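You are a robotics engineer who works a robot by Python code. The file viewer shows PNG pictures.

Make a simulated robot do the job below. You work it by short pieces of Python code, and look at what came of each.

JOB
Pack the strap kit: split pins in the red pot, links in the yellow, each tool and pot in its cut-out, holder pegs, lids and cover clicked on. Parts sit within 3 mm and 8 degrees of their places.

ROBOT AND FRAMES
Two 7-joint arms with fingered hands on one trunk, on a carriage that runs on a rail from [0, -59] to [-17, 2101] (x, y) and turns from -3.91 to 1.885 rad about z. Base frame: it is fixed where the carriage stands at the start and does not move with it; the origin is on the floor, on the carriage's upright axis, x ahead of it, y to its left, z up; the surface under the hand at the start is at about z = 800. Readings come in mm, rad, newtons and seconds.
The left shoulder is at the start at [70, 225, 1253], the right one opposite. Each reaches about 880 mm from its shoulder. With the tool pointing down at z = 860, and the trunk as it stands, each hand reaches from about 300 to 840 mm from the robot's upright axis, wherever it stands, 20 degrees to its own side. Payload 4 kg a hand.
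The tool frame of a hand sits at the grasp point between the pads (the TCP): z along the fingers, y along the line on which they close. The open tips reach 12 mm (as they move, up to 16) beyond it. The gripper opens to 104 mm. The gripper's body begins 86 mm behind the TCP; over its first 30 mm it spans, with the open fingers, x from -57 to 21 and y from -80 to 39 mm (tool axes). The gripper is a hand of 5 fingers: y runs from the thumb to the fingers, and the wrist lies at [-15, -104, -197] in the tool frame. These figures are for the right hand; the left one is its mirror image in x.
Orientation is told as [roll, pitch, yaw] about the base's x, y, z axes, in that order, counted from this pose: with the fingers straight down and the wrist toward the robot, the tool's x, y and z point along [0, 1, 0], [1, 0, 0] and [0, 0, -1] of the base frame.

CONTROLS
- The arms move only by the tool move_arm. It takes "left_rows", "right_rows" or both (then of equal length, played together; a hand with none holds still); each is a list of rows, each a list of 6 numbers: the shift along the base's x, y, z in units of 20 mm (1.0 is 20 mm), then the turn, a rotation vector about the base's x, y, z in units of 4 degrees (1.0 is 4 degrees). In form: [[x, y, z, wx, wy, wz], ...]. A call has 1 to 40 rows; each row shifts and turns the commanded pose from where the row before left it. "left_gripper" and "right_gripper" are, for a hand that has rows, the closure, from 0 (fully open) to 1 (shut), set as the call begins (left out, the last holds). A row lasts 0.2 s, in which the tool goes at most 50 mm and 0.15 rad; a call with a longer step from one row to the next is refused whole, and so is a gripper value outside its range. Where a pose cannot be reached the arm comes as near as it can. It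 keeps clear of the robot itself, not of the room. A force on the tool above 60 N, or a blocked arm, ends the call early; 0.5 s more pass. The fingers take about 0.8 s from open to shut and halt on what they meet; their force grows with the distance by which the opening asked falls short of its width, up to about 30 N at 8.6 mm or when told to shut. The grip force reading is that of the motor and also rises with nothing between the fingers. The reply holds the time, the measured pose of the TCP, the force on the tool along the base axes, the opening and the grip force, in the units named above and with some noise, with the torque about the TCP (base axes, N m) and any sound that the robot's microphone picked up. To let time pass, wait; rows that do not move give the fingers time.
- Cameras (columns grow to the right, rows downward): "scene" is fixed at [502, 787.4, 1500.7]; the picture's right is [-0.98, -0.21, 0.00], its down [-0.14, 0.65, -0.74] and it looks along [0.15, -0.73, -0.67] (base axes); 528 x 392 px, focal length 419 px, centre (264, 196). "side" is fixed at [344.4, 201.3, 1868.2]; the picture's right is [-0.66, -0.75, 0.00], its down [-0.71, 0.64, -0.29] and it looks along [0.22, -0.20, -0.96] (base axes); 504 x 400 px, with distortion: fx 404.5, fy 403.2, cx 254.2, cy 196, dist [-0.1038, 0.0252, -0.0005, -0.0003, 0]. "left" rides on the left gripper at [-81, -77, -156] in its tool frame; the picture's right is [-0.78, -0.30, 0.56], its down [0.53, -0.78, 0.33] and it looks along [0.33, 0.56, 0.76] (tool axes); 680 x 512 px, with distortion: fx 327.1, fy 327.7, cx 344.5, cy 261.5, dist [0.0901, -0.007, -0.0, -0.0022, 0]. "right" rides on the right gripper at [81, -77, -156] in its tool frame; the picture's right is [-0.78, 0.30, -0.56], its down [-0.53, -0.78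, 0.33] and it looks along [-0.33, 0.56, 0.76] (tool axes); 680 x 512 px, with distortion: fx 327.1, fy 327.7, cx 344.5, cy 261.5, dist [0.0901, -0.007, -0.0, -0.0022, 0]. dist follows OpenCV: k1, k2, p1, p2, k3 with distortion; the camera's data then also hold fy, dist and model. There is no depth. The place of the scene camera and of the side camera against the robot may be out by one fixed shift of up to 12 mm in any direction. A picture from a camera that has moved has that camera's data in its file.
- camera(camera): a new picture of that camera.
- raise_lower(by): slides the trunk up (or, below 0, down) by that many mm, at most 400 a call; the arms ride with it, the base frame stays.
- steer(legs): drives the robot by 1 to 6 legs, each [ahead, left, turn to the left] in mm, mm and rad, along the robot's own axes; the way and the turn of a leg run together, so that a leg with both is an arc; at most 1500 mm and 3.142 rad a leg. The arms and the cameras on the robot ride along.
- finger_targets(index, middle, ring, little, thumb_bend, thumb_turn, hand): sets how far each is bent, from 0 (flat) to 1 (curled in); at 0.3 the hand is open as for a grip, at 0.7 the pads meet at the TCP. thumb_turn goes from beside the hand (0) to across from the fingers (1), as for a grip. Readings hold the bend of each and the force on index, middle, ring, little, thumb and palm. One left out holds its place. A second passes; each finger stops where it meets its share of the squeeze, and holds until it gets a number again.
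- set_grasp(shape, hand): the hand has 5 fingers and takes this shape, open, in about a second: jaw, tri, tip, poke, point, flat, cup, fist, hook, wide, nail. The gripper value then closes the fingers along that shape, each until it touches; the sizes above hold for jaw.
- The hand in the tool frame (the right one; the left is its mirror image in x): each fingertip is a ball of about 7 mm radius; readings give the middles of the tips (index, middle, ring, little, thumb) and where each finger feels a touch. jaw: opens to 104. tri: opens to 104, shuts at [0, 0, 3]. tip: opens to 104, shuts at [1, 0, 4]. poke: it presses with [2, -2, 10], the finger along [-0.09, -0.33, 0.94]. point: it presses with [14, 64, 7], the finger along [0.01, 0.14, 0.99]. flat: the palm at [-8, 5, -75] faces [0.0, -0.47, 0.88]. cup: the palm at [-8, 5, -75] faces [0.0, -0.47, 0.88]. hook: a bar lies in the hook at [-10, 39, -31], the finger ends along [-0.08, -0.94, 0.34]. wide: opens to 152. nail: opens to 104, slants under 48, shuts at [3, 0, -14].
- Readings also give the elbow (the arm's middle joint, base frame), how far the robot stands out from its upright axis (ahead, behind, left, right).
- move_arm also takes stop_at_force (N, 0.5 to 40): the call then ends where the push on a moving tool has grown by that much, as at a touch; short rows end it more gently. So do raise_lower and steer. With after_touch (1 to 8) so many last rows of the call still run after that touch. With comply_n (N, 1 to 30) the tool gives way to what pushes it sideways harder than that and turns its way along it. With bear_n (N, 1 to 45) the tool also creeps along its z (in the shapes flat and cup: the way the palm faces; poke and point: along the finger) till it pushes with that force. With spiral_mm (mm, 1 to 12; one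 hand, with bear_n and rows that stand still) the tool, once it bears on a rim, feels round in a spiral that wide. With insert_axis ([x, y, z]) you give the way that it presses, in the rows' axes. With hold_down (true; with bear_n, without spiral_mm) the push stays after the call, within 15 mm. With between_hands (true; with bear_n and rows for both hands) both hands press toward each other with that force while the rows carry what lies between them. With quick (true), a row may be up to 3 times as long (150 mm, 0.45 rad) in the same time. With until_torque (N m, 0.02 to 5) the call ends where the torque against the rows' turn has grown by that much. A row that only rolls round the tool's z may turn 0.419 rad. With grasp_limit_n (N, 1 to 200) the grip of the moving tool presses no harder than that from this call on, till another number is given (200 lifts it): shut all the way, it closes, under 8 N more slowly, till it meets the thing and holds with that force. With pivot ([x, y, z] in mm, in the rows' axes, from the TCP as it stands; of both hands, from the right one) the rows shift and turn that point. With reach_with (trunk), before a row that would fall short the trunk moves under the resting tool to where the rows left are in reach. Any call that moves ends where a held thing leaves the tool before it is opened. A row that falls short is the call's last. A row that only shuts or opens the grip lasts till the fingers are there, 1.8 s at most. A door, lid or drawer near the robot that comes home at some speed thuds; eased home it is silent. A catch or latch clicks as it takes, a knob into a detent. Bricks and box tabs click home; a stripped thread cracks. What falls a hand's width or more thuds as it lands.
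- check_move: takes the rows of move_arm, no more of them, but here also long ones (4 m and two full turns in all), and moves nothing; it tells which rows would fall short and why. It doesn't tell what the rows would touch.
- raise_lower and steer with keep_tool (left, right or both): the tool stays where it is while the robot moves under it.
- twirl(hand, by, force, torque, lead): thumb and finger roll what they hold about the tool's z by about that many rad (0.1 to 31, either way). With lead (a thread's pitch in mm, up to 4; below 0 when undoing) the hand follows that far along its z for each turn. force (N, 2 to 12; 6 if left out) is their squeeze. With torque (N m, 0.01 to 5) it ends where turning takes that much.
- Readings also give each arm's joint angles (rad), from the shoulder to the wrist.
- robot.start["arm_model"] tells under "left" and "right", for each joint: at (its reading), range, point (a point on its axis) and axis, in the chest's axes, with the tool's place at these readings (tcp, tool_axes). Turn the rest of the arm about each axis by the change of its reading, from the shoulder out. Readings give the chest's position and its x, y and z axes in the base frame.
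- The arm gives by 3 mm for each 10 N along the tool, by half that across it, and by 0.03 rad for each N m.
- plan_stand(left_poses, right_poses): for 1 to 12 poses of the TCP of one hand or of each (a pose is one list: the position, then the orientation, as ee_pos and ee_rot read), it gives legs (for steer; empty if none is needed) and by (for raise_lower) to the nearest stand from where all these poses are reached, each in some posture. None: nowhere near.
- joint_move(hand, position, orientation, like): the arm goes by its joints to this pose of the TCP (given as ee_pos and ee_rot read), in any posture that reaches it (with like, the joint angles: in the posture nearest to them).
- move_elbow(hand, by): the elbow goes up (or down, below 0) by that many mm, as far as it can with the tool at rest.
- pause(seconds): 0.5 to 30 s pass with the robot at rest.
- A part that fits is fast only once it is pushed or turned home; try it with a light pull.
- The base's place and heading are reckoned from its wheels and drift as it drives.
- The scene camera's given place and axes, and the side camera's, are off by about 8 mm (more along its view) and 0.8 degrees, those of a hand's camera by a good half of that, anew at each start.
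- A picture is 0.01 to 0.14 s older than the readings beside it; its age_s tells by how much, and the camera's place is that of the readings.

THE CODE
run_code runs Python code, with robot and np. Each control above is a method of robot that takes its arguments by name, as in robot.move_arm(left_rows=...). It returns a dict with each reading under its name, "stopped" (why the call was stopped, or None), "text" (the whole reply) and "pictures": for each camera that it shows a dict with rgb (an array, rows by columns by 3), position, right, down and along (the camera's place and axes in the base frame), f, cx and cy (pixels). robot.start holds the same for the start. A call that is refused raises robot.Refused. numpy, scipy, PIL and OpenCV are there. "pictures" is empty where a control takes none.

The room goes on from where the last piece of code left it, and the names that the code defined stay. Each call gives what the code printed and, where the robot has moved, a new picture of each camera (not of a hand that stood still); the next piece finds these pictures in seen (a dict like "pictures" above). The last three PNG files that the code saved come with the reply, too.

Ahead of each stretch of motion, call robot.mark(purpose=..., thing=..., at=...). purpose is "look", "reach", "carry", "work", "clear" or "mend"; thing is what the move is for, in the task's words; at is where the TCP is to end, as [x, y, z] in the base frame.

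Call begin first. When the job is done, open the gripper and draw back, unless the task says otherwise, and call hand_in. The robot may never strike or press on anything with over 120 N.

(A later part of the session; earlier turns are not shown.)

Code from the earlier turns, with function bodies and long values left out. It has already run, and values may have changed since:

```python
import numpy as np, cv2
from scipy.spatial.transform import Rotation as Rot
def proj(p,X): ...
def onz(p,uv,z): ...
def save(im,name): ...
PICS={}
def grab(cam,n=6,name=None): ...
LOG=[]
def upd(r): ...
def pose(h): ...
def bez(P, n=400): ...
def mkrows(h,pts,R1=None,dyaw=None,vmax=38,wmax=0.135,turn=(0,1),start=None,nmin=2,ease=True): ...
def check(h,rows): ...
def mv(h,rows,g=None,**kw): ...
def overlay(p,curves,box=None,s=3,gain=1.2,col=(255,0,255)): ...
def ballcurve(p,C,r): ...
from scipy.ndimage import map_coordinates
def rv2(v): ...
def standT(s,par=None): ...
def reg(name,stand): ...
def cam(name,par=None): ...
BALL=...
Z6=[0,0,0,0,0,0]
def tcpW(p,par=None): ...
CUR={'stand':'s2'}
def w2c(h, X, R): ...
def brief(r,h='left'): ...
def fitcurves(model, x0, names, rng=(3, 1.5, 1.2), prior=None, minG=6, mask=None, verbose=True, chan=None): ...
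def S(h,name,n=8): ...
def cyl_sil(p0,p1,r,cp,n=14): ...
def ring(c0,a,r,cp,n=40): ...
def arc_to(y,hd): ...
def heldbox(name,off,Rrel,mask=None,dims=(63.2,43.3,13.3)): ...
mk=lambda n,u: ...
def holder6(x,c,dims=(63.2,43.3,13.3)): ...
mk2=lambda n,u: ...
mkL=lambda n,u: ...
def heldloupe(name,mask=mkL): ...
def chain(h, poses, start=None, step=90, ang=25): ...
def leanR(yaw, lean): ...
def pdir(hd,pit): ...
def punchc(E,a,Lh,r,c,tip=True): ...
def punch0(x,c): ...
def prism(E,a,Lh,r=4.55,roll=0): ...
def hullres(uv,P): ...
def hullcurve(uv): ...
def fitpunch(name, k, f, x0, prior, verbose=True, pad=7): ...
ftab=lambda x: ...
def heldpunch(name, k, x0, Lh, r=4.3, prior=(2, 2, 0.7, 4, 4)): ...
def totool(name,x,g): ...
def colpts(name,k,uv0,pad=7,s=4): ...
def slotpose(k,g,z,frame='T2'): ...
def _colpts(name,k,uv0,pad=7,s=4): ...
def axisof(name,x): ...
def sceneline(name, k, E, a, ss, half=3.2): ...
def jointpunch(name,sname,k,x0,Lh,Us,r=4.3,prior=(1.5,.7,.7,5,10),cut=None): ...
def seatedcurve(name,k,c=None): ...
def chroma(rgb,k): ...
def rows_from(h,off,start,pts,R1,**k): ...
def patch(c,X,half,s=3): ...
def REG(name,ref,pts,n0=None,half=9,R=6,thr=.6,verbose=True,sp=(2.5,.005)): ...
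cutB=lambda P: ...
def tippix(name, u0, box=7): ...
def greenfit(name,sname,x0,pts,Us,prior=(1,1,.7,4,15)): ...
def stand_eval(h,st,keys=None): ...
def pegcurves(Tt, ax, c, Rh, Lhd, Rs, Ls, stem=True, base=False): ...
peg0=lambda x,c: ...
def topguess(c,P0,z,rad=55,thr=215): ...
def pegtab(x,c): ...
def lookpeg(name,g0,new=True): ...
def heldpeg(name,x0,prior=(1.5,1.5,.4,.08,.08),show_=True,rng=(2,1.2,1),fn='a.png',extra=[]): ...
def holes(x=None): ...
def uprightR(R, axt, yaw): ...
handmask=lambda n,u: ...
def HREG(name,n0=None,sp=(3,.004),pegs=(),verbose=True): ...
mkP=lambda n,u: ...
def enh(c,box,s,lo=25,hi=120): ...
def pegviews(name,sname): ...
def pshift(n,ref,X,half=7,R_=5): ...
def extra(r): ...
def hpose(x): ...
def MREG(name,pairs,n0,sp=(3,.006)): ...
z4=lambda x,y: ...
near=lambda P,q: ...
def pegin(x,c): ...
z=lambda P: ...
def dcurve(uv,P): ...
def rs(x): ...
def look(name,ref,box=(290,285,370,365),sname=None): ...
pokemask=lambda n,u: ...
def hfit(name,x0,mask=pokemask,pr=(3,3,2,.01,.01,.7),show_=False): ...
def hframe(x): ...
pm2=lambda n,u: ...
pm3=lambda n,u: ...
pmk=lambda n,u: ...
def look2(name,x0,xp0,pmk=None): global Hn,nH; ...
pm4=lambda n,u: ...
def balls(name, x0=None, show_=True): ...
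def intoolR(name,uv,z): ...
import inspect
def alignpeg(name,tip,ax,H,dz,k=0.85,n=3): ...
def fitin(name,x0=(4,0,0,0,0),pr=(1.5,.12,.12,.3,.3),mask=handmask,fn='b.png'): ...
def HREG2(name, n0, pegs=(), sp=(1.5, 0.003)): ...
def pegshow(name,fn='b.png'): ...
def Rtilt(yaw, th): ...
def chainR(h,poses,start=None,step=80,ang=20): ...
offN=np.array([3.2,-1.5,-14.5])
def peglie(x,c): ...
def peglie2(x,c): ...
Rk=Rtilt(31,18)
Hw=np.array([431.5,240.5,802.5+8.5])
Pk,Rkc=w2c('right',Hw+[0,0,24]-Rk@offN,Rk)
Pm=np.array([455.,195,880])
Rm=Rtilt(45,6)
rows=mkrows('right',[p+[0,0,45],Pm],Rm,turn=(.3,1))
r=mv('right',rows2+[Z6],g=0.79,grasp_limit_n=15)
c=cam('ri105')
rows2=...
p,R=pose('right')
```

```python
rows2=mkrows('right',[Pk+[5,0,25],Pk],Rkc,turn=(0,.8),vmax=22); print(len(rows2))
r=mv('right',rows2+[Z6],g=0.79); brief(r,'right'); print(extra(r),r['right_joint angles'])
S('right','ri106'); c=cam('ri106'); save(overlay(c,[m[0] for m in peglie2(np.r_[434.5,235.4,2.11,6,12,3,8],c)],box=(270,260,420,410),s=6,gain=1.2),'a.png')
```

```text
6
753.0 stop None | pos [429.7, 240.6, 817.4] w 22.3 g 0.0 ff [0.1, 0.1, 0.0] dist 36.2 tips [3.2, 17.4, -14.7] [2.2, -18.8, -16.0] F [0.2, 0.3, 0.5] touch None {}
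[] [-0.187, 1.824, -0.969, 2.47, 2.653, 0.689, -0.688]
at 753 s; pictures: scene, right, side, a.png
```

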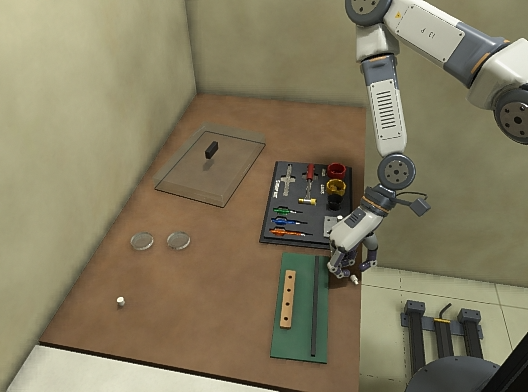

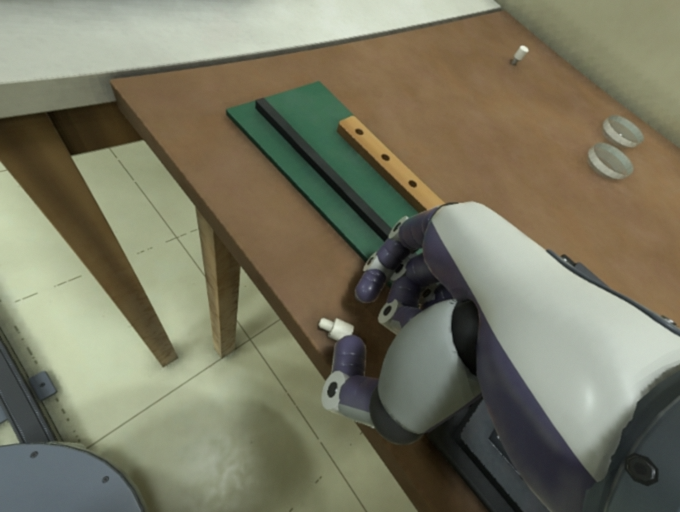

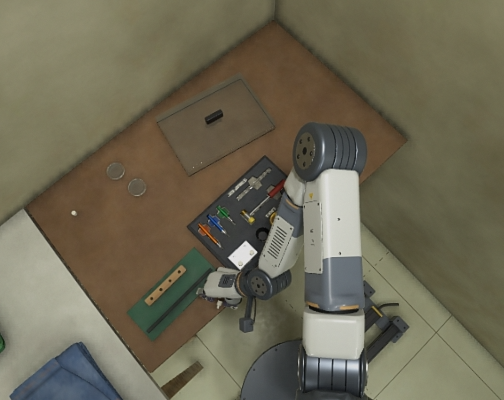

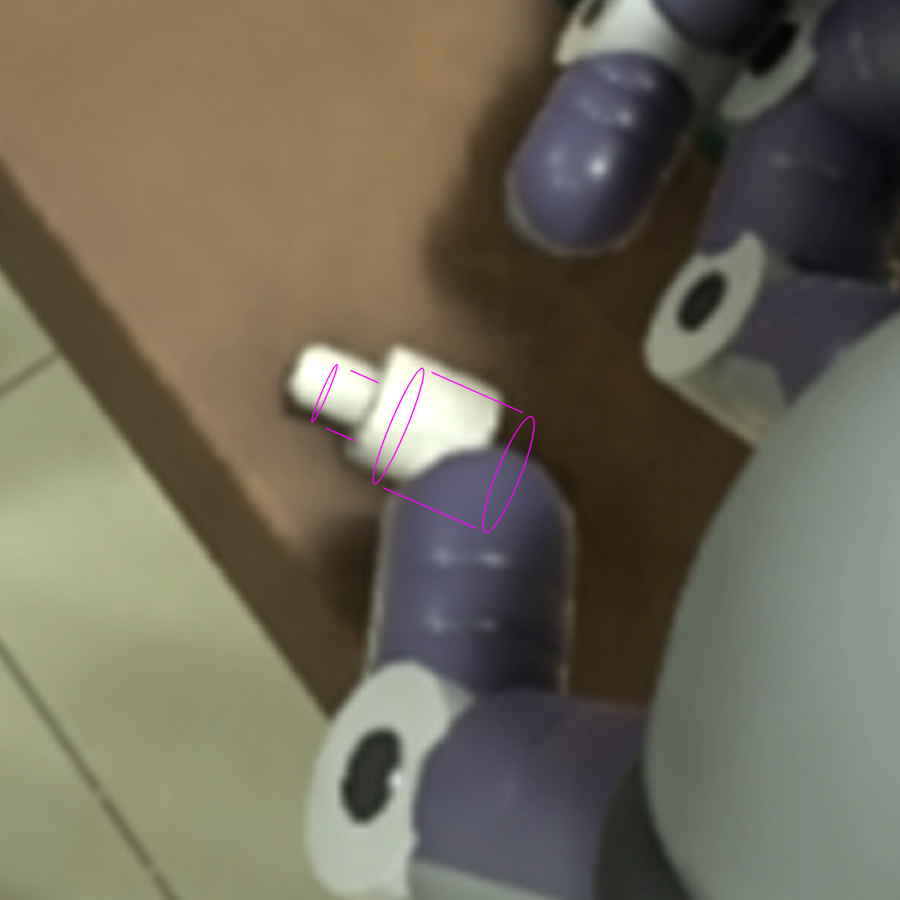

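```python
def peglie3(x,c):
    u=np.array([np.cos(x[2]),np.sin(x[2]),0]); Tt=np.r_[x[:2],802.5+6]-6*u; ax=-u; cp=c['position']
    top,th=ring(Tt,ax,6,cp,40); sh,_=ring(Tt+u*12,ax,6,cp,40); en,_=ring(Tt+u*19.8,ax,2.4,cp,30)
    out=[(q,0) for q in cyl_sil(Tt+u*1,Tt+u*11,6,cp,12)]+[(q,0) for q in cyl_sil(Tt+u*14.5,Tt+u*18,3,cp,6)]
    v=(cp-Tt)@u
    out+=[(top,0,(np.cos(th)>.2) if v>0 else (np.cos(th)<-.2)|(np.cos(th)>.2)),(sh,0,(np.abs(np.sin(th))>.7)),(en,0)]
    return out
c=cam('ri106'); g=onz(c,np.array([270+432/6,260+415/6]),808.5); print(g)
xl=fitcurves(peglie3,np.r_[g[:2],2.11],[c],prior=[3,3,.2],rng=(2,1.2,1),mask=lambda n,u:u[1]<334 or u[0]<338); print(np.degrees(xl[2]))
save(overlay(c,[m[0] for m in peglie3(xl,c)],box=(305,295,375,365),s=12,gain=1.0),'a.png')
t,R=tcpW(PICS['ri106']); f=np.array(r['right_fingertips']); print('tcp',t.round(1),'balls',(t+R@f[0]).round(1),(t+R@f[4]).round(1),'yaw y-axis',np.degrees(np.arctan2(R[1,1],R[0,1])))
print('peg in tool',((np.r_[xl[:2],808.5]-t)@R).round(1))
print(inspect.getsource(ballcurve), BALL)
```

```text
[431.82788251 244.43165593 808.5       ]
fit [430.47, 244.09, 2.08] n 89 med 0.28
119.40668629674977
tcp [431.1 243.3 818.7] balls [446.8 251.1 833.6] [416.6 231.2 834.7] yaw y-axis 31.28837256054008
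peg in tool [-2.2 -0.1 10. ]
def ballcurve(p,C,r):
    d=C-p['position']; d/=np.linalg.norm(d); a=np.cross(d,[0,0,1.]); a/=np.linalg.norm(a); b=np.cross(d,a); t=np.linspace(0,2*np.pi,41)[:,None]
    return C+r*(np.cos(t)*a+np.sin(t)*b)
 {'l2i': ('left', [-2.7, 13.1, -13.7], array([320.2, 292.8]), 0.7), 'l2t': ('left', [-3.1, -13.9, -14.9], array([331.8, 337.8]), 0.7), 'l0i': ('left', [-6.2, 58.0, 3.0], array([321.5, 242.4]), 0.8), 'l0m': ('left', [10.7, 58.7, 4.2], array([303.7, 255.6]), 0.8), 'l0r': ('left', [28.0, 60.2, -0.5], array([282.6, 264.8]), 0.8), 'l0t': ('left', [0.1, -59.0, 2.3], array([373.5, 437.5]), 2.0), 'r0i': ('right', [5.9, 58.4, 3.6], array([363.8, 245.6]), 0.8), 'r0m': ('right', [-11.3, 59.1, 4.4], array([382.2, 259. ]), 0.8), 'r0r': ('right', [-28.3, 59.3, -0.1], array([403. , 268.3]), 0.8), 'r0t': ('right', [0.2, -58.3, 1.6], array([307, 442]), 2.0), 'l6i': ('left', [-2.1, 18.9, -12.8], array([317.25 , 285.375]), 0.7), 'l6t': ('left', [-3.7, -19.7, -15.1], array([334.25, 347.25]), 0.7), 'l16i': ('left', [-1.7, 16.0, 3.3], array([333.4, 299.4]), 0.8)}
at 753 s; pictures: a.png
```

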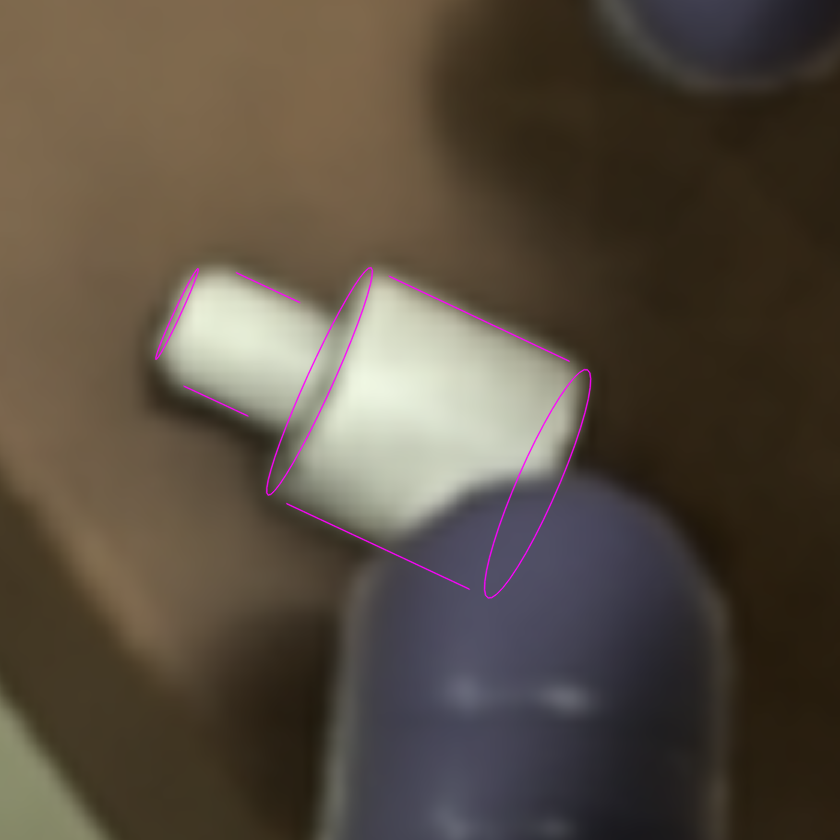

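```python
Rz,_=standT('s2'); d=np.r_[xl[:2]-(t+R@((f[0]+f[4])/2))[:2],0]@Rz; print(d)
r=mv('right',[[d[0]/40,d[1]/40,-.3,0,0,0],[d[0]/40,d[1]/40,-.4,0,0,0],[0,0,-.2,0,0,0]],g=0.815)
r=mv('right',[[0,0,-.1,0,0,0]]*5,stop_at_force=2.2); brief(r,'right'); print(extra(r))
S('right','ri107'); c=cam('ri107'); xl=fitcurves(peglie3,xl,[c],prior=[3,3,.2],rng=(2.5,1.2,1),mask=lambda n,u:303<u[1]<332 or u[0]<338)
save(overlay(c,[m[0] for m in peglie3(xl,c)],box=(310,270,400,360),s=10,gain=1.3),'a.png')
t,R=tcpW(PICS['ri107']); f=np.array(r['right_fingertips']); print('balls',(t+R@f[0]).round(1),(t+R@f[4]).round(1),'mid',(t+R@(f[0]+f[4])/2).round(1))
```

```text
[-1.21699211  2.91932462  0.        ]
755.6 stop stopped in row 5 (right hand): the force on the tool changed by as much as was asked; the commanded pose now lies on the row's line, as far along as the tool got | pos [429.1, 243.7, 793.5] w 19.3 g 0.1 ff [0.1, 0.0, 0.7] dist 35.5 tips [2.5, 17.4, -12.8] [2.2, -18.0, -15.9] F [0.0, -1.0, 1.3] touch [None, None, None, None, [-1.6, -19.8, -6.8]] {}
["stopped in row 5 (right hand): the force on the tool changed by as much as was asked; the commanded pose now lies on the row's line, as far along as the tool got"]
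fit [429.36, 244.0, 2.07] n 93 med 0.43
balls [445.6 253.7 807.6] [416.  234.2 810.6] mid [430.8 244.  809.1]
at 756 s; pictures: scene, right, side, a.png
```

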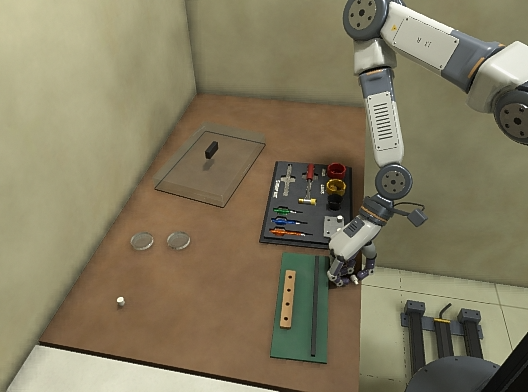

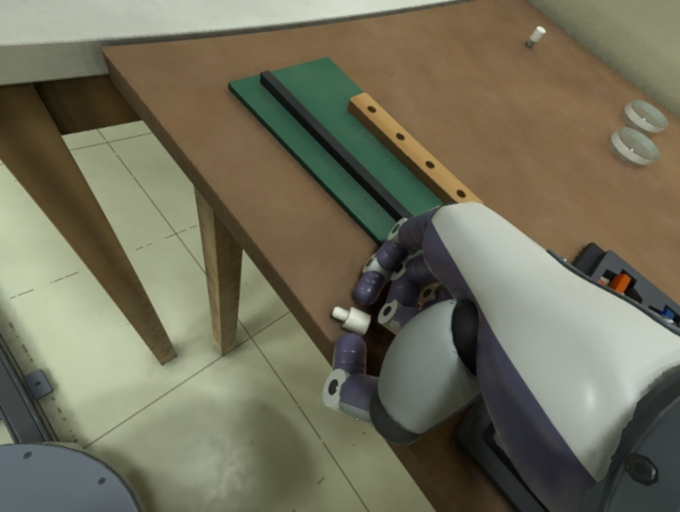

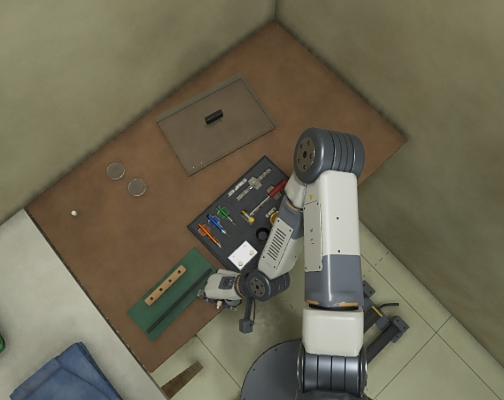

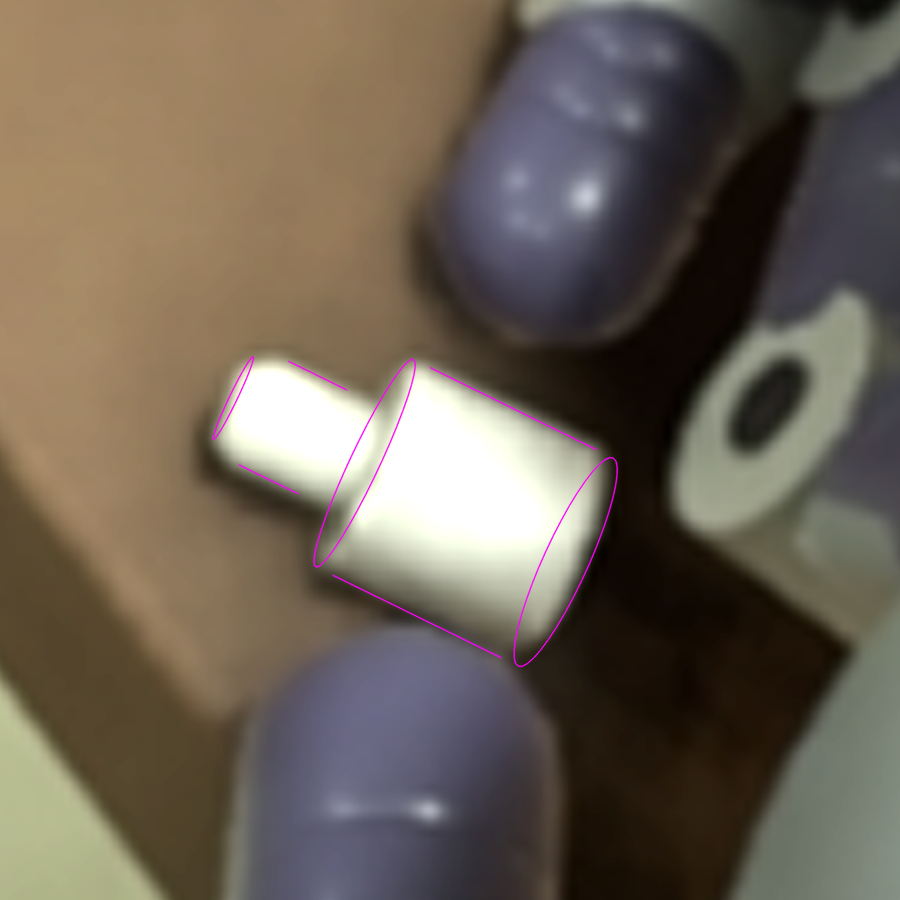

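```python
r=mv('right',[Z6]*4,g=1.0,grasp_limit_n=5,bear_n=2.5,insert_axis=[0,0,-1]); brief(r,'right'); print(extra(r))
S('right','ri108'); c=cam('ri108'); save(overlay(c,[m[0] for m in peglie3(xl,c)],box=(310,270,400,360),s=10,gain=1.2),'a.png')
```

```text
757.6 stop None | pos [429.1, 244.0, 793.0] w 7.7 g 5.0 ff [5.8, 0.1, 3.5] dist 22.7 tips [4.2, 9.6, -14.0] [3.5, -13.0, -15.9] F [0.04, 0.02, 2.6] touch [[1.2, 7.8, -11.0], None, None, None, [3.4, -6.3, -14.2]] {}
[]
at 758 s; pictures: scene, right, side, a.png
```

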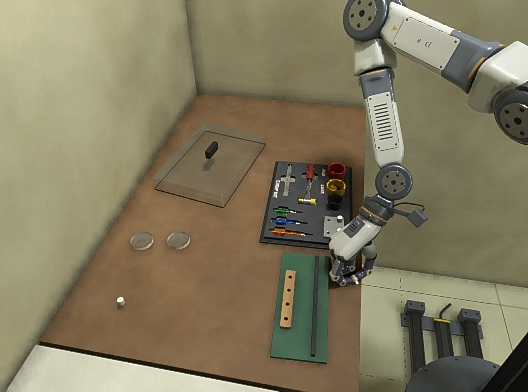

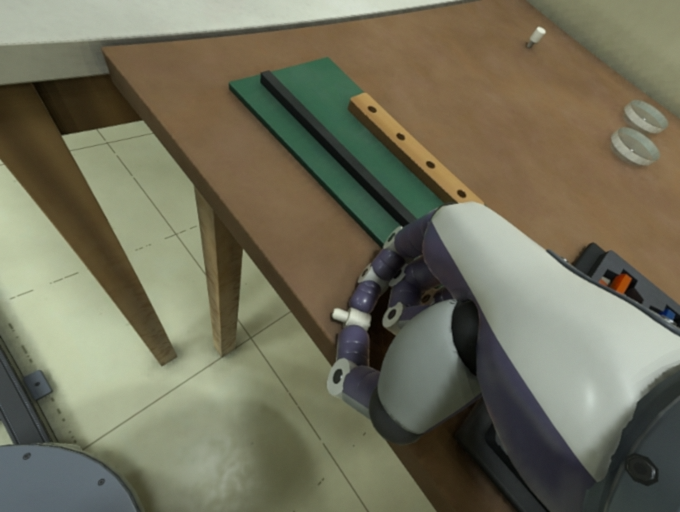

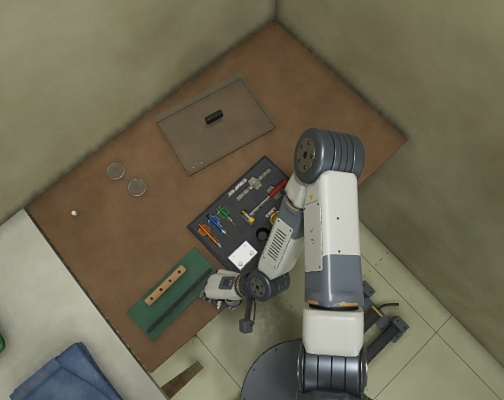

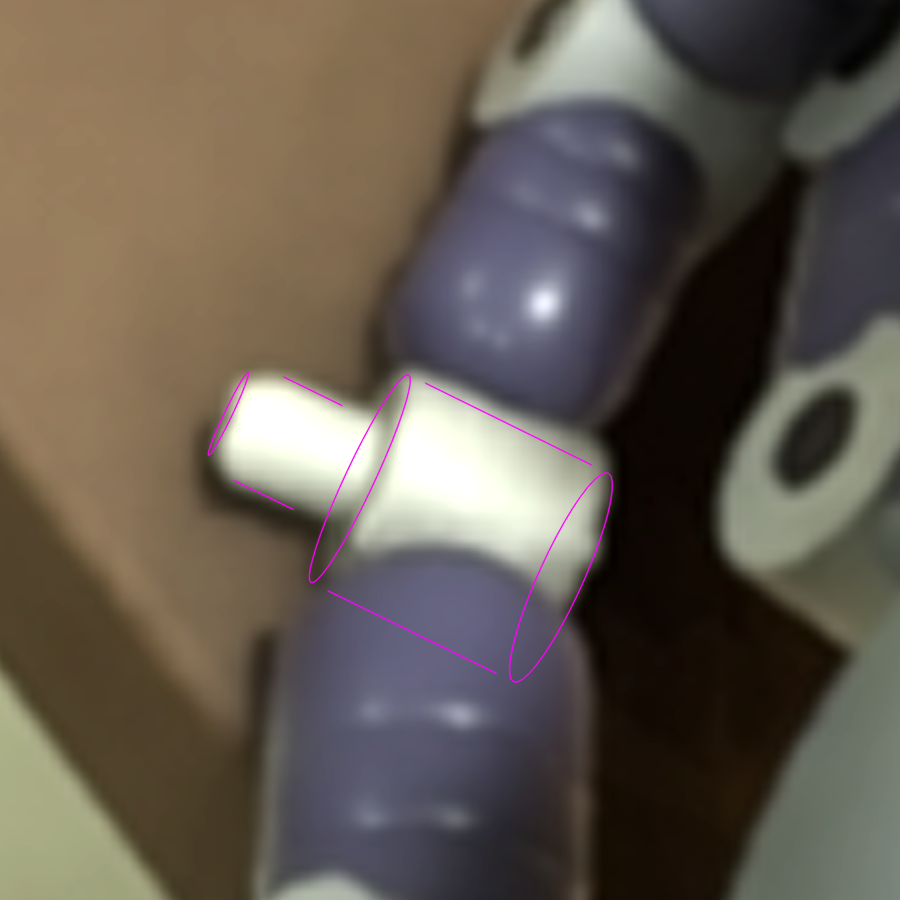

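```python
mkN=lambda n,u:(306<u[1]<324 and u[0]>345) or u[0]<349
xl2=fitcurves(peglie3,xl+[.5,.3,-.1],[c],prior=[3,3,.2],rng=(2,1.2,1),mask=mkN); print(np.degrees(xl2[2]))
t,R=tcpW(PICS['ri108']); uT=R.T@np.array([np.cos(xl2[2]),np.sin(xl2[2]),0]); hT=(np.r_[xl2[:2],808.5]-t)@R; print('head centre',hT.round(1),'stem dir',uT.round(3))
i1=overlay(c,[m[0] for m in peglie3(xl2,c)],box=(320,290,385,350),s=11,gain=1.0)
robot.mark(purpose='carry',thing='holder peg',at=[440,305,812])
r=mv('right',[[0,0,.2,0,0,0],[0,0,.35,0,0,0],[0,0,.25,0,0,0]]); brief(r,'right')
def heldlie(name,hT,uT):
    c=cam(name); t,R=tcpW(PICS[name]); u=R@uT; Tt=t+R@hT-6*u; cp=c['position']
    return [ring(Tt,-u,6,cp,40)[0],ring(Tt+12*u,-u,6,cp,40)[0],ring(Tt+19.8*u,-u,2.4,cp,30)[0]]+cyl_sil(Tt,Tt+12*u,6,cp,5)+cyl_sil(Tt+12*u,Tt+19*u,3,cp,5)
S('right','ri109'); i2=overlay(cam('ri109'),heldlie('ri109',hT,uT),box=(320,290,385,350),s=11,gain=1.0); save(np.hstack([i1,i2]),'a.png')
```

```text
fit [430.04, 244.18, 2.13] n 80 med 0.37
121.9867359125499
head centre [  2.4  -1.5 -13.1] stem dir [ 0.952 -0.011  0.307]
758.5 stop None | pos [431.2, 243.4, 807.8] w 6.3 g 2.4 ff [2.5, 0.1, 2.9] dist 22.6 tips [4.2, 9.4, -13.1] [3.2, -13.1, -14.8] F [0.6, 1.4, -0.7] touch [[3.1, 4.9, -11.9], None, None, None, [2.7, -6.7, -13.6]] {}
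at 759 s; pictures: scene, right, side, a.png
```

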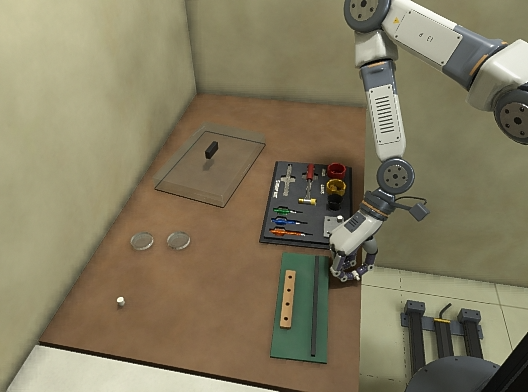

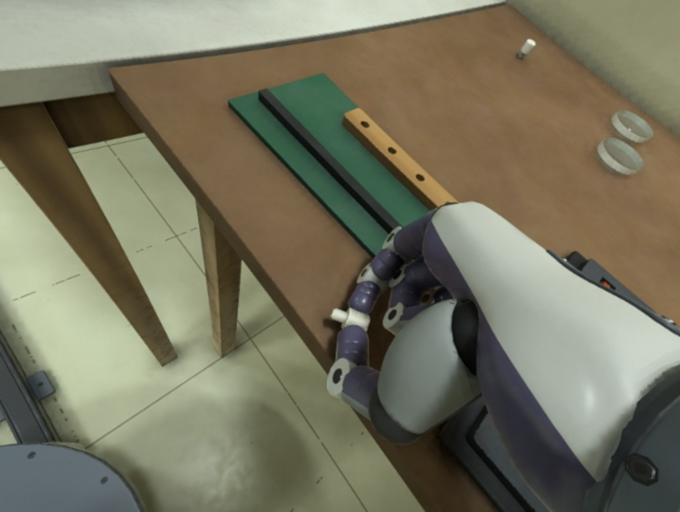

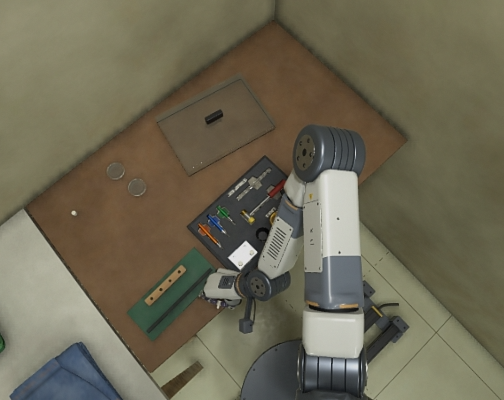

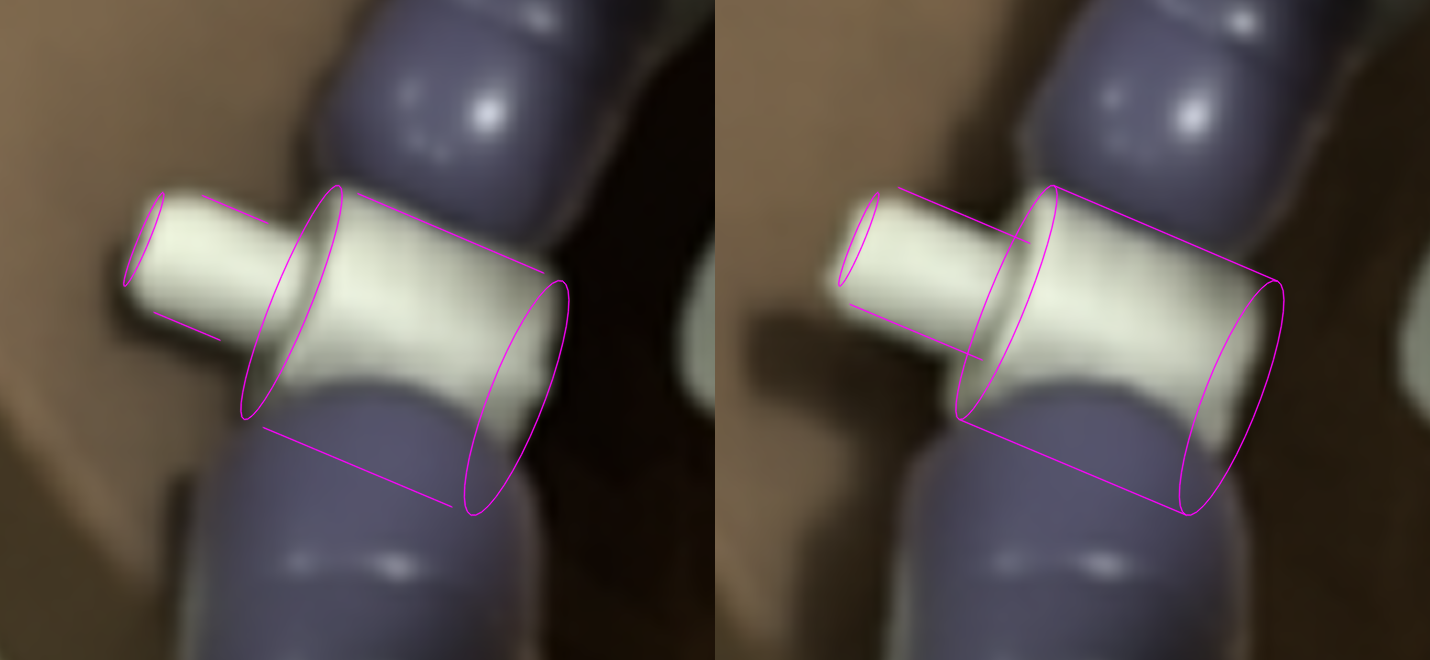

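```python
hT=hT+np.array([.6,-.2,.3])
def path_rows(h,off,posf,Rf,n):
    p,R=pose(h); rows=[]; PS=[]
    w=np.ones(n); w[0]=.45; w[1]=.85; w[-1]=.35; w[-2]=.75; ss=np.cumsum(w)/w.sum()
    for s in ss:
        Rn=Rf(s); Pn=posf(s)-Rn@off
        rows.append([float(v) for v in np.r_[(Pn-p)/20,np.degrees(Rot.from_matrix(Rn@R.T).as_rotvec())/4]]); p,R=Pn,Rn; PS.append((Pn,Rn))
    return rows,PS
p,R=pose('right'); X0=p+R@hT; X1=np.array([444.,305,801+14+14])
Rend=Rtilt(118,-72); v=Rend@uT; w=np.cross(v,[0,0,-1.]); print('resid',np.degrees(np.linalg.norm(w)))
sm=lambda a,b,s: np.clip((s-a)/(b-a),0,1)
C=bez([X0,X0+[25,10,50],X1+[25,-10,60],X1]); 
posf=lambda s: C[min(len(C)-1,int(round(s*(len(C)-1))))]
Rf=lambda s: Rtilt(31+87*sm(0,.75,s),18-90*sm(.12,1,s))
rows,PS=path_rows('right',hT,posf,Rf,21)
print(np.abs(np.array(rows)).max(0).round(2),np.linalg.norm(np.array(rows)[:,3:],axis=1).max()*4*np.pi/180, check('right',rows+[[0,0,-.7,0,0,0]]).split('\n')[0])
for P_,R_ in PS[1::2]+[(PS[-1][0]-[0,0,14],PS[-1][1])]: print((P_+R_@[81,-77,-156]).round(0),(P_+R_@[24,-50,-70]).round(0),(P_+R_@[-52,30,-30]).round(0),(P_+R_@hT).round(0))
```

```text
resid 0.6588055561379716
[0.41 0.52 0.7  0.86 1.32 1.49] 0.1391012538872787 right hand would fall short: row 11 (row 11: joint 4 at its end (1 is at the shoulder); short by 2.0 mm and 0.07 rad; another posture of the arm reaches the last pose; with reach_with the robot looks for a place from which the rows are in reach)
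[356. 219. 988.] [394. 215. 888.] [494. 218. 827.] [434. 243. 827.]
[357. 215. 995.] [402. 213. 898.] [503. 233. 842.] [439. 245. 838.]
[ 351.  218. 1006.] [411. 218. 918.] [514. 255. 875.] [450. 252. 860.]
[ 346.  222. 1008.] [420. 230. 931.] [519. 285. 902.] [460. 268. 878.]
[338. 205. 990.] [421. 227. 927.] [511. 302. 914.] [462. 273. 880.]
[337. 178. 967.] [424. 219. 920.] [497. 311. 922.] [462. 273. 880.]
[348. 165. 940.] [432. 225. 910.] [482. 330. 928.] [464. 289. 880.]
[350. 159. 888.] [427. 231. 877.] [460. 339. 910.] [455. 300. 857.]
[341. 160. 843.] [419. 232. 851.] [445. 336. 898.] [449. 303. 842.]
[338. 163. 806.] [414. 233. 831.] [432. 334. 889.] [445. 305. 831.]
[338. 163. 785.] [413. 234. 813.] [430. 333. 873.] [444. 305. 815.]
at 759 s; pictures: scene, side
```

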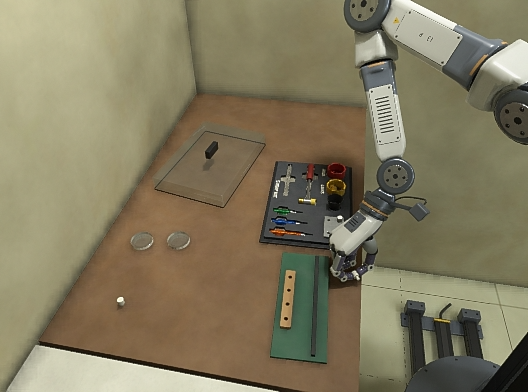

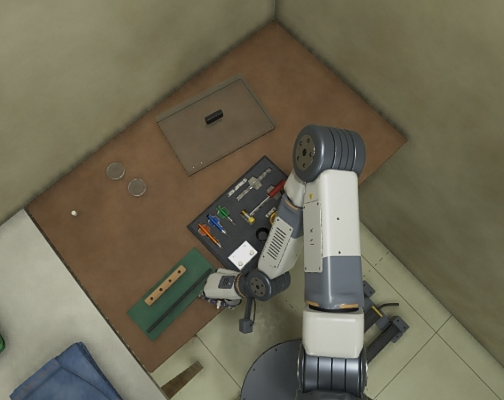

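```python
posf=lambda s: X0+(X1-X0)*s+np.array([14,0,20])*np.sin(np.pi*s)**.7
rows,PS=path_rows('right',hT,posf,Rf,21); ck=check('right',rows+[[0,0,-.7,0,0,0]]).split('\n')[0]; print(ck)
if ck.startswith('every'):
    r=mv('right',rows+[Z6]); brief(r,'right'); print(extra(r),r['right_joint angles'])
    S('right','ri110'); save(overlay(cam('ri110'),heldlie('ri110',hT,uT),box=(290,270,400,360),s=9,gain=1.2),'a.png')
    t,R=tcpW(PICS['ri110']); print('axis',(R@uT).round(3),'stem end',(t+R@(hT+14*uT)).round(1))
```

```text
every row is in reach
763.1 stop None | pos [452.9, 312.3, 828.3] w 5.9 g 3.5 ff [2.7, 0.0, 2.9] dist 22.4 tips [3.8, 9.2, -13.1] [3.2, -13.1, -14.8] F [0.3, -0.6, 0.0] touch [[3.1, 4.3, -12.6], None, None, None, [3.3, -6.9, -13.0]] {}
[] [-0.815, 1.288, -0.354, 2.283, 1.632, 0.668, -2.278]
axis [ 0.002 -0.003 -1.   ] stem end [443.4 307.  817.7]
at 763 s; pictures: scene, right, side, a.png
```

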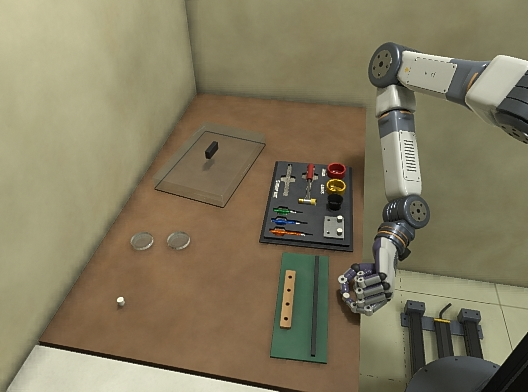

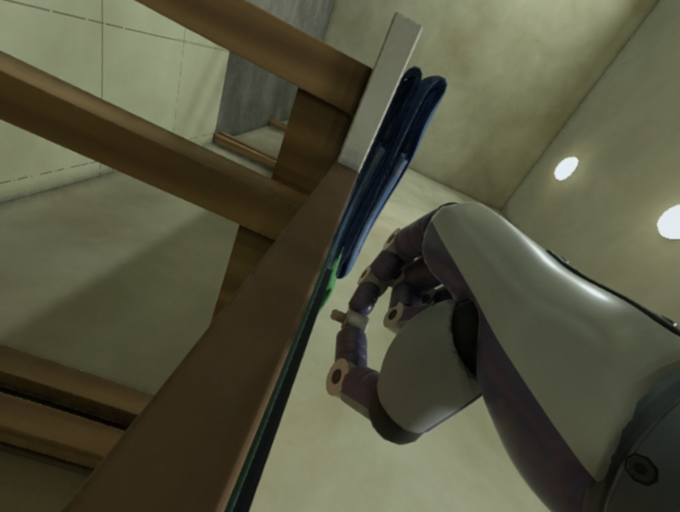

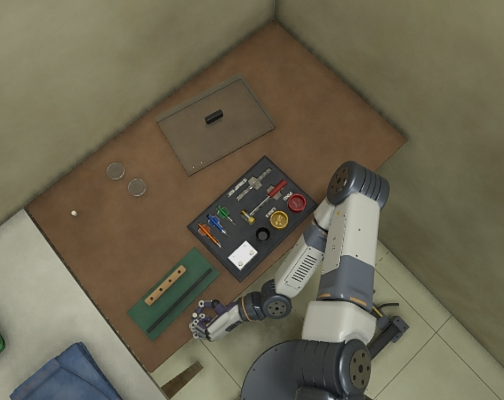

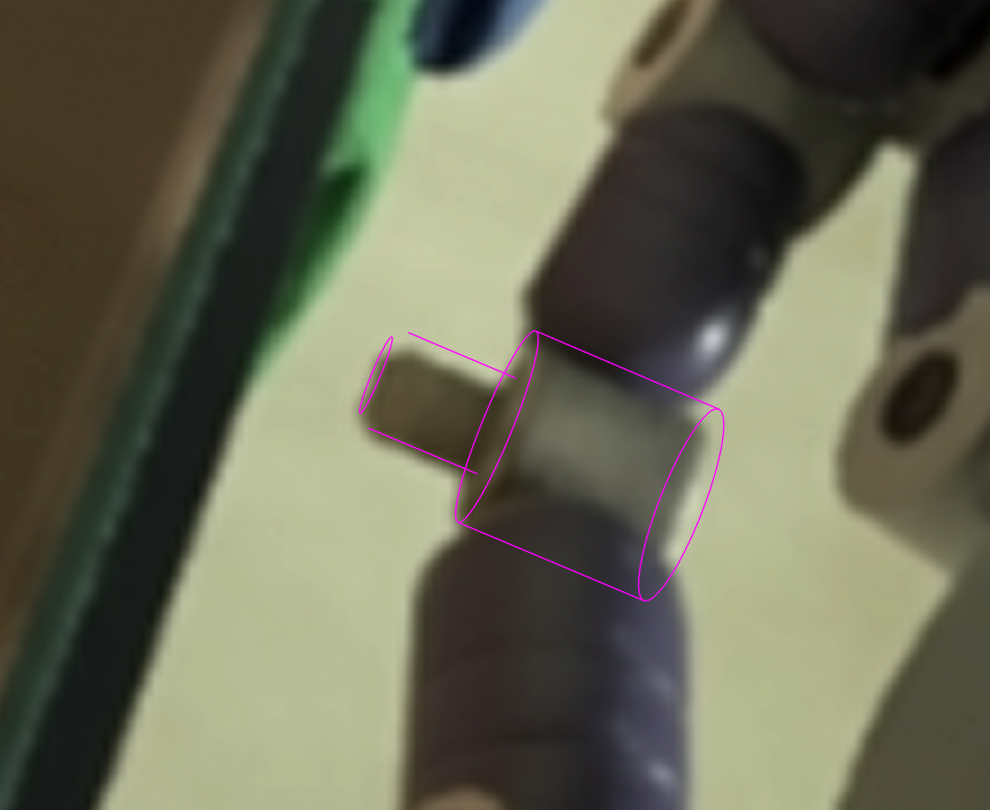

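```python
S('right','ri111',16); t,R=tcpW(PICS['ri111']); H0=t+R@hT
def pegair(x,c):
    u=rv2([x[3],x[4],0])@np.array([0,0,-1.]); Tt=H0+x[:3]-6*u; cp=c['position']; Rh=x[5]; Rs=Rh/2
    top,th=ring(Tt,-u,Rh,cp,40); sh,_=ring(Tt+u*2*Rh,-u,Rh,cp,40); en,_=ring(Tt+u*(2*Rh+7.8),-u,Rs*.85,cp,30); th3=np.linspace(-np.pi,np.pi,30)
    return [(q,0) for q in cyl_sil(Tt+u*14,Tt+u*18.3,Rs,cp,10)]+[(top,0,np.cos(th)>.3),(sh,0,(np.cos(th)>.3)|(np.abs(np.sin(th))>.6)),(en,0,np.cos(th3)<-.3)]
x=fitcurves(pegair,np.array([0,0,0,0,0,5.8]),['ri111'],prior=[1.5,1.5,1.5,.15,.15,.3],rng=(2,1.2,1),minG=4); print(np.degrees(x[3:5]))
c=cam('ri111'); i1=overlay(c,[m[0] for m in pegair(x,c)],box=(322,298,378,340),s=14,gain=1.4)
grab('scene',30,'sc42'); reg('sc42','s2'); c=cam('sc42'); u=proj(c,H0).ravel(); bx=(u[0]-16,u[1]-16,u[0]+16,u[1]+16)
i2=overlay(c,[],box=bx,s=18.4,gain=1.2); i3=overlay(c,heldlie('ri111',hT,uT),box=bx,s=18.4,gain=1.2)
save(i1,'a.png'); save(np.hstack([i2,i3]),'b.png')
```

```text
fit [3.03, 3.31, 0.2, 0.06, -0.08, 5.84] n 79 med 0.2
[ 3.35882539 -4.75599375]
at 763 s; pictures: a.png, b.png
```

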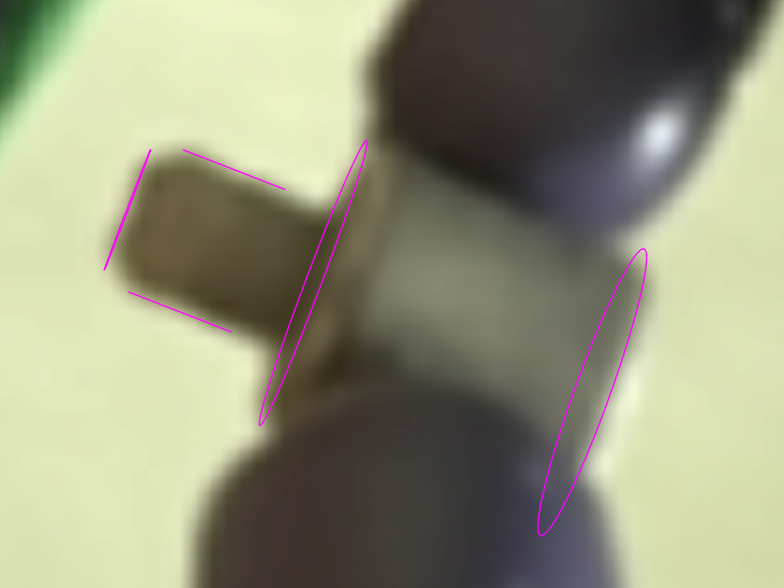

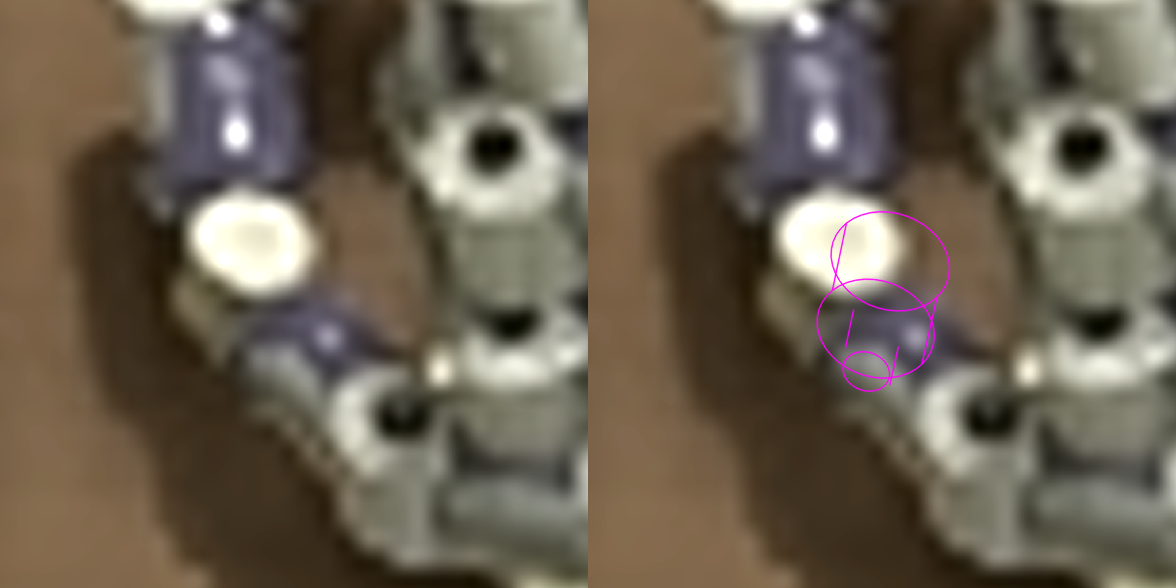

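```python
c=cam('ri111'); print('cam',c['position'].round(1))
ys=np.linspace(230,330,11)
cv=[np.c_[np.full(11,411.),ys,np.full(11,z)] for z in (802.5,)]+[np.c_[np.full(11,411.),ys,np.full(11,780.)]]
save(overlay(c,cv+[m[0] for m in pegair(x,c)],box=(250,240,390,380),s=7,gain=1.8),'a.png')
G=c['rgb'].astype(np.float32)
for y_ in (240,255,270,285,300):
    zs=np.arange(796,812,.25); uv=proj(c,np.c_[np.full(len(zs),411.),np.full(len(zs),y_),zs]); v=np.stack([map_coordinates(cv2.GaussianBlur(G[...,k],(0,0),.6),[uv[:,1],uv[:,0]],order=1) for k in range(3)],1)
    rg=v[:,0]-v[:,1]; g=np.gradient(rg); print(y_,zs[np.argmin(g)],rg[::6].round(0))
u=rv2([x[3],x[4],0])@np.array([0,0,-1.]); print('stem end',(H0+x[:3]-6*u+u*(2*x[5]+7.8)).round(1))
```

```text
cam [337.9 167.1 799. ]
240 802.5 [ 11.  11.  11.  11.  11. -13.  -4.  -3.  -3.  -5.  -5.]
255 802.75 [ 11.  11.  10.   9.   7. -13.  -5.  -3.  -5.  -5.  -5.]
270 807.75 [ 11.  10.  11.  11.  12. -12.  -6.  -5. -28. -22.  -5.]
285 807.75 [ 10.  10.  10.  10.   9. -12.  -8.  -6. -44. -59. -12.]
300 807.25 [ 10.   9.  10.  10.   9. -10. -15. -17. -43. -30.  -8.]
stem end [447.5 311.1 818.5]
at 763 s; pictures: a.png
```

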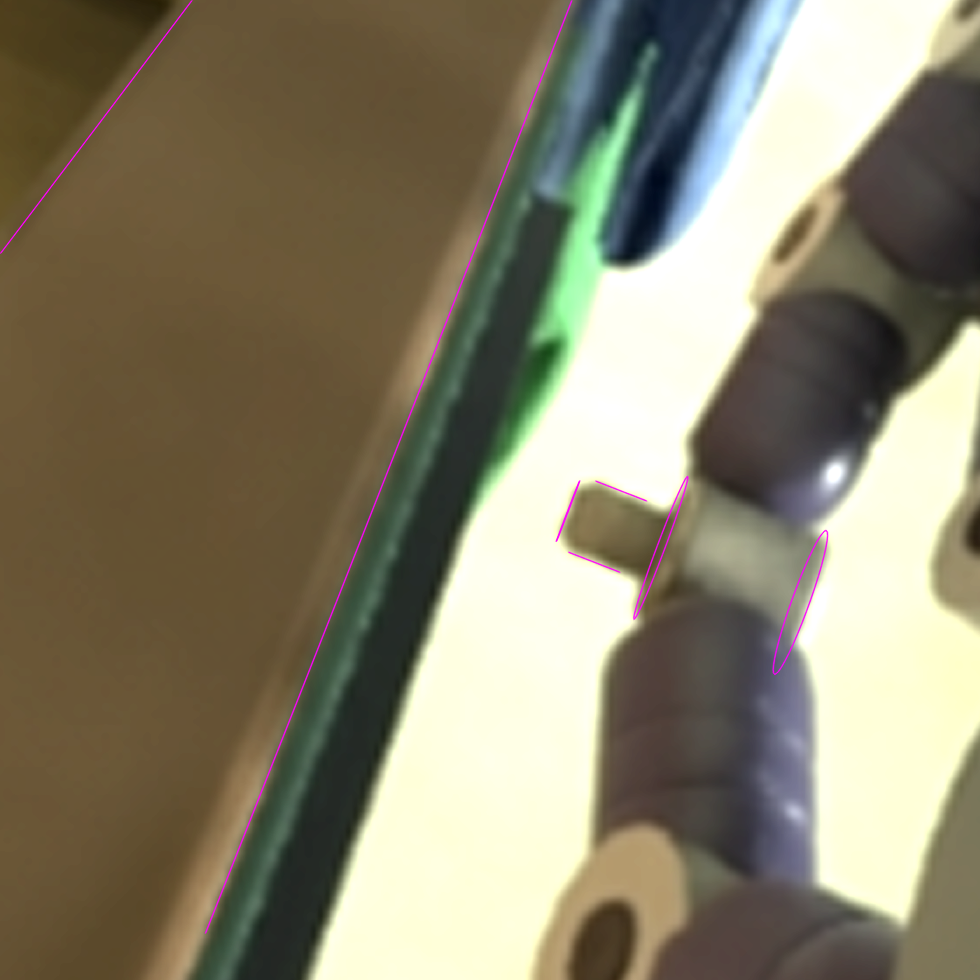

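```python
r=mv('right',[[0,0,-.2,0,0,0],[0,0,-.28,0,0,0],[0,0,-.15,0,0,0],Z6]); brief(r,'right')
r=mv('right',[[0,0,-.022,0,0,0]]*10,stop_at_force=1.6); brief(r,'right'); print(extra(r))
r=upd(robot.pause(seconds=.5)); brief(r,'right')
S('right','ri112'); t,R=tcpW(PICS['ri112']); print('stem end',(t+R@(hT+14*uT)).round(1))
save(overlay(cam('ri112'),heldlie('ri112',hT,uT),box=(290,270,400,360),s=9,gain=1.5),'a.png')
```

```text
764.0 stop None | pos [453.1, 312.3, 816.7] w 5.9 g 2.5 ff [2.9, 0.0, 3.0] dist 22.4 tips [3.8, 9.2, -13.1] [3.2, -13.1, -14.8] F [-0.2, 0.7, 1.2] touch [[2.9, 4.3, -11.8], None, None, None, [3.1, -6.7, -13.0]] {}
766.2 stop None | pos [453.8, 312.8, 812.6] w 5.9 g 3.2 ff [2.9, 0.0, 3.1] dist 22.4 tips [3.8, 9.2, -13.1] [3.2, -13.1, -14.8] F [-0.4, 0.3, 1.0] touch [[3.0, 3.7, -12.4], None, None, None, [2.1, -6.7, -13.0]] {}
[]
766.7 stop None | pos [453.8, 312.8, 812.5] w 5.9 g 3.2 ff [2.9, 0.0, 3.0] dist 22.4 tips [3.8, 9.2, -13.1] [3.2, -13.1, -14.8] F [-0.11, 0.12, 1.1] touch [[3.5, 3.8, -12.1], None, None, None, [1.4, -6.8, -13.2]] {}
stem end [443.3 306.9 801.5]
at 767 s; pictures: scene, right, side, a.png
```

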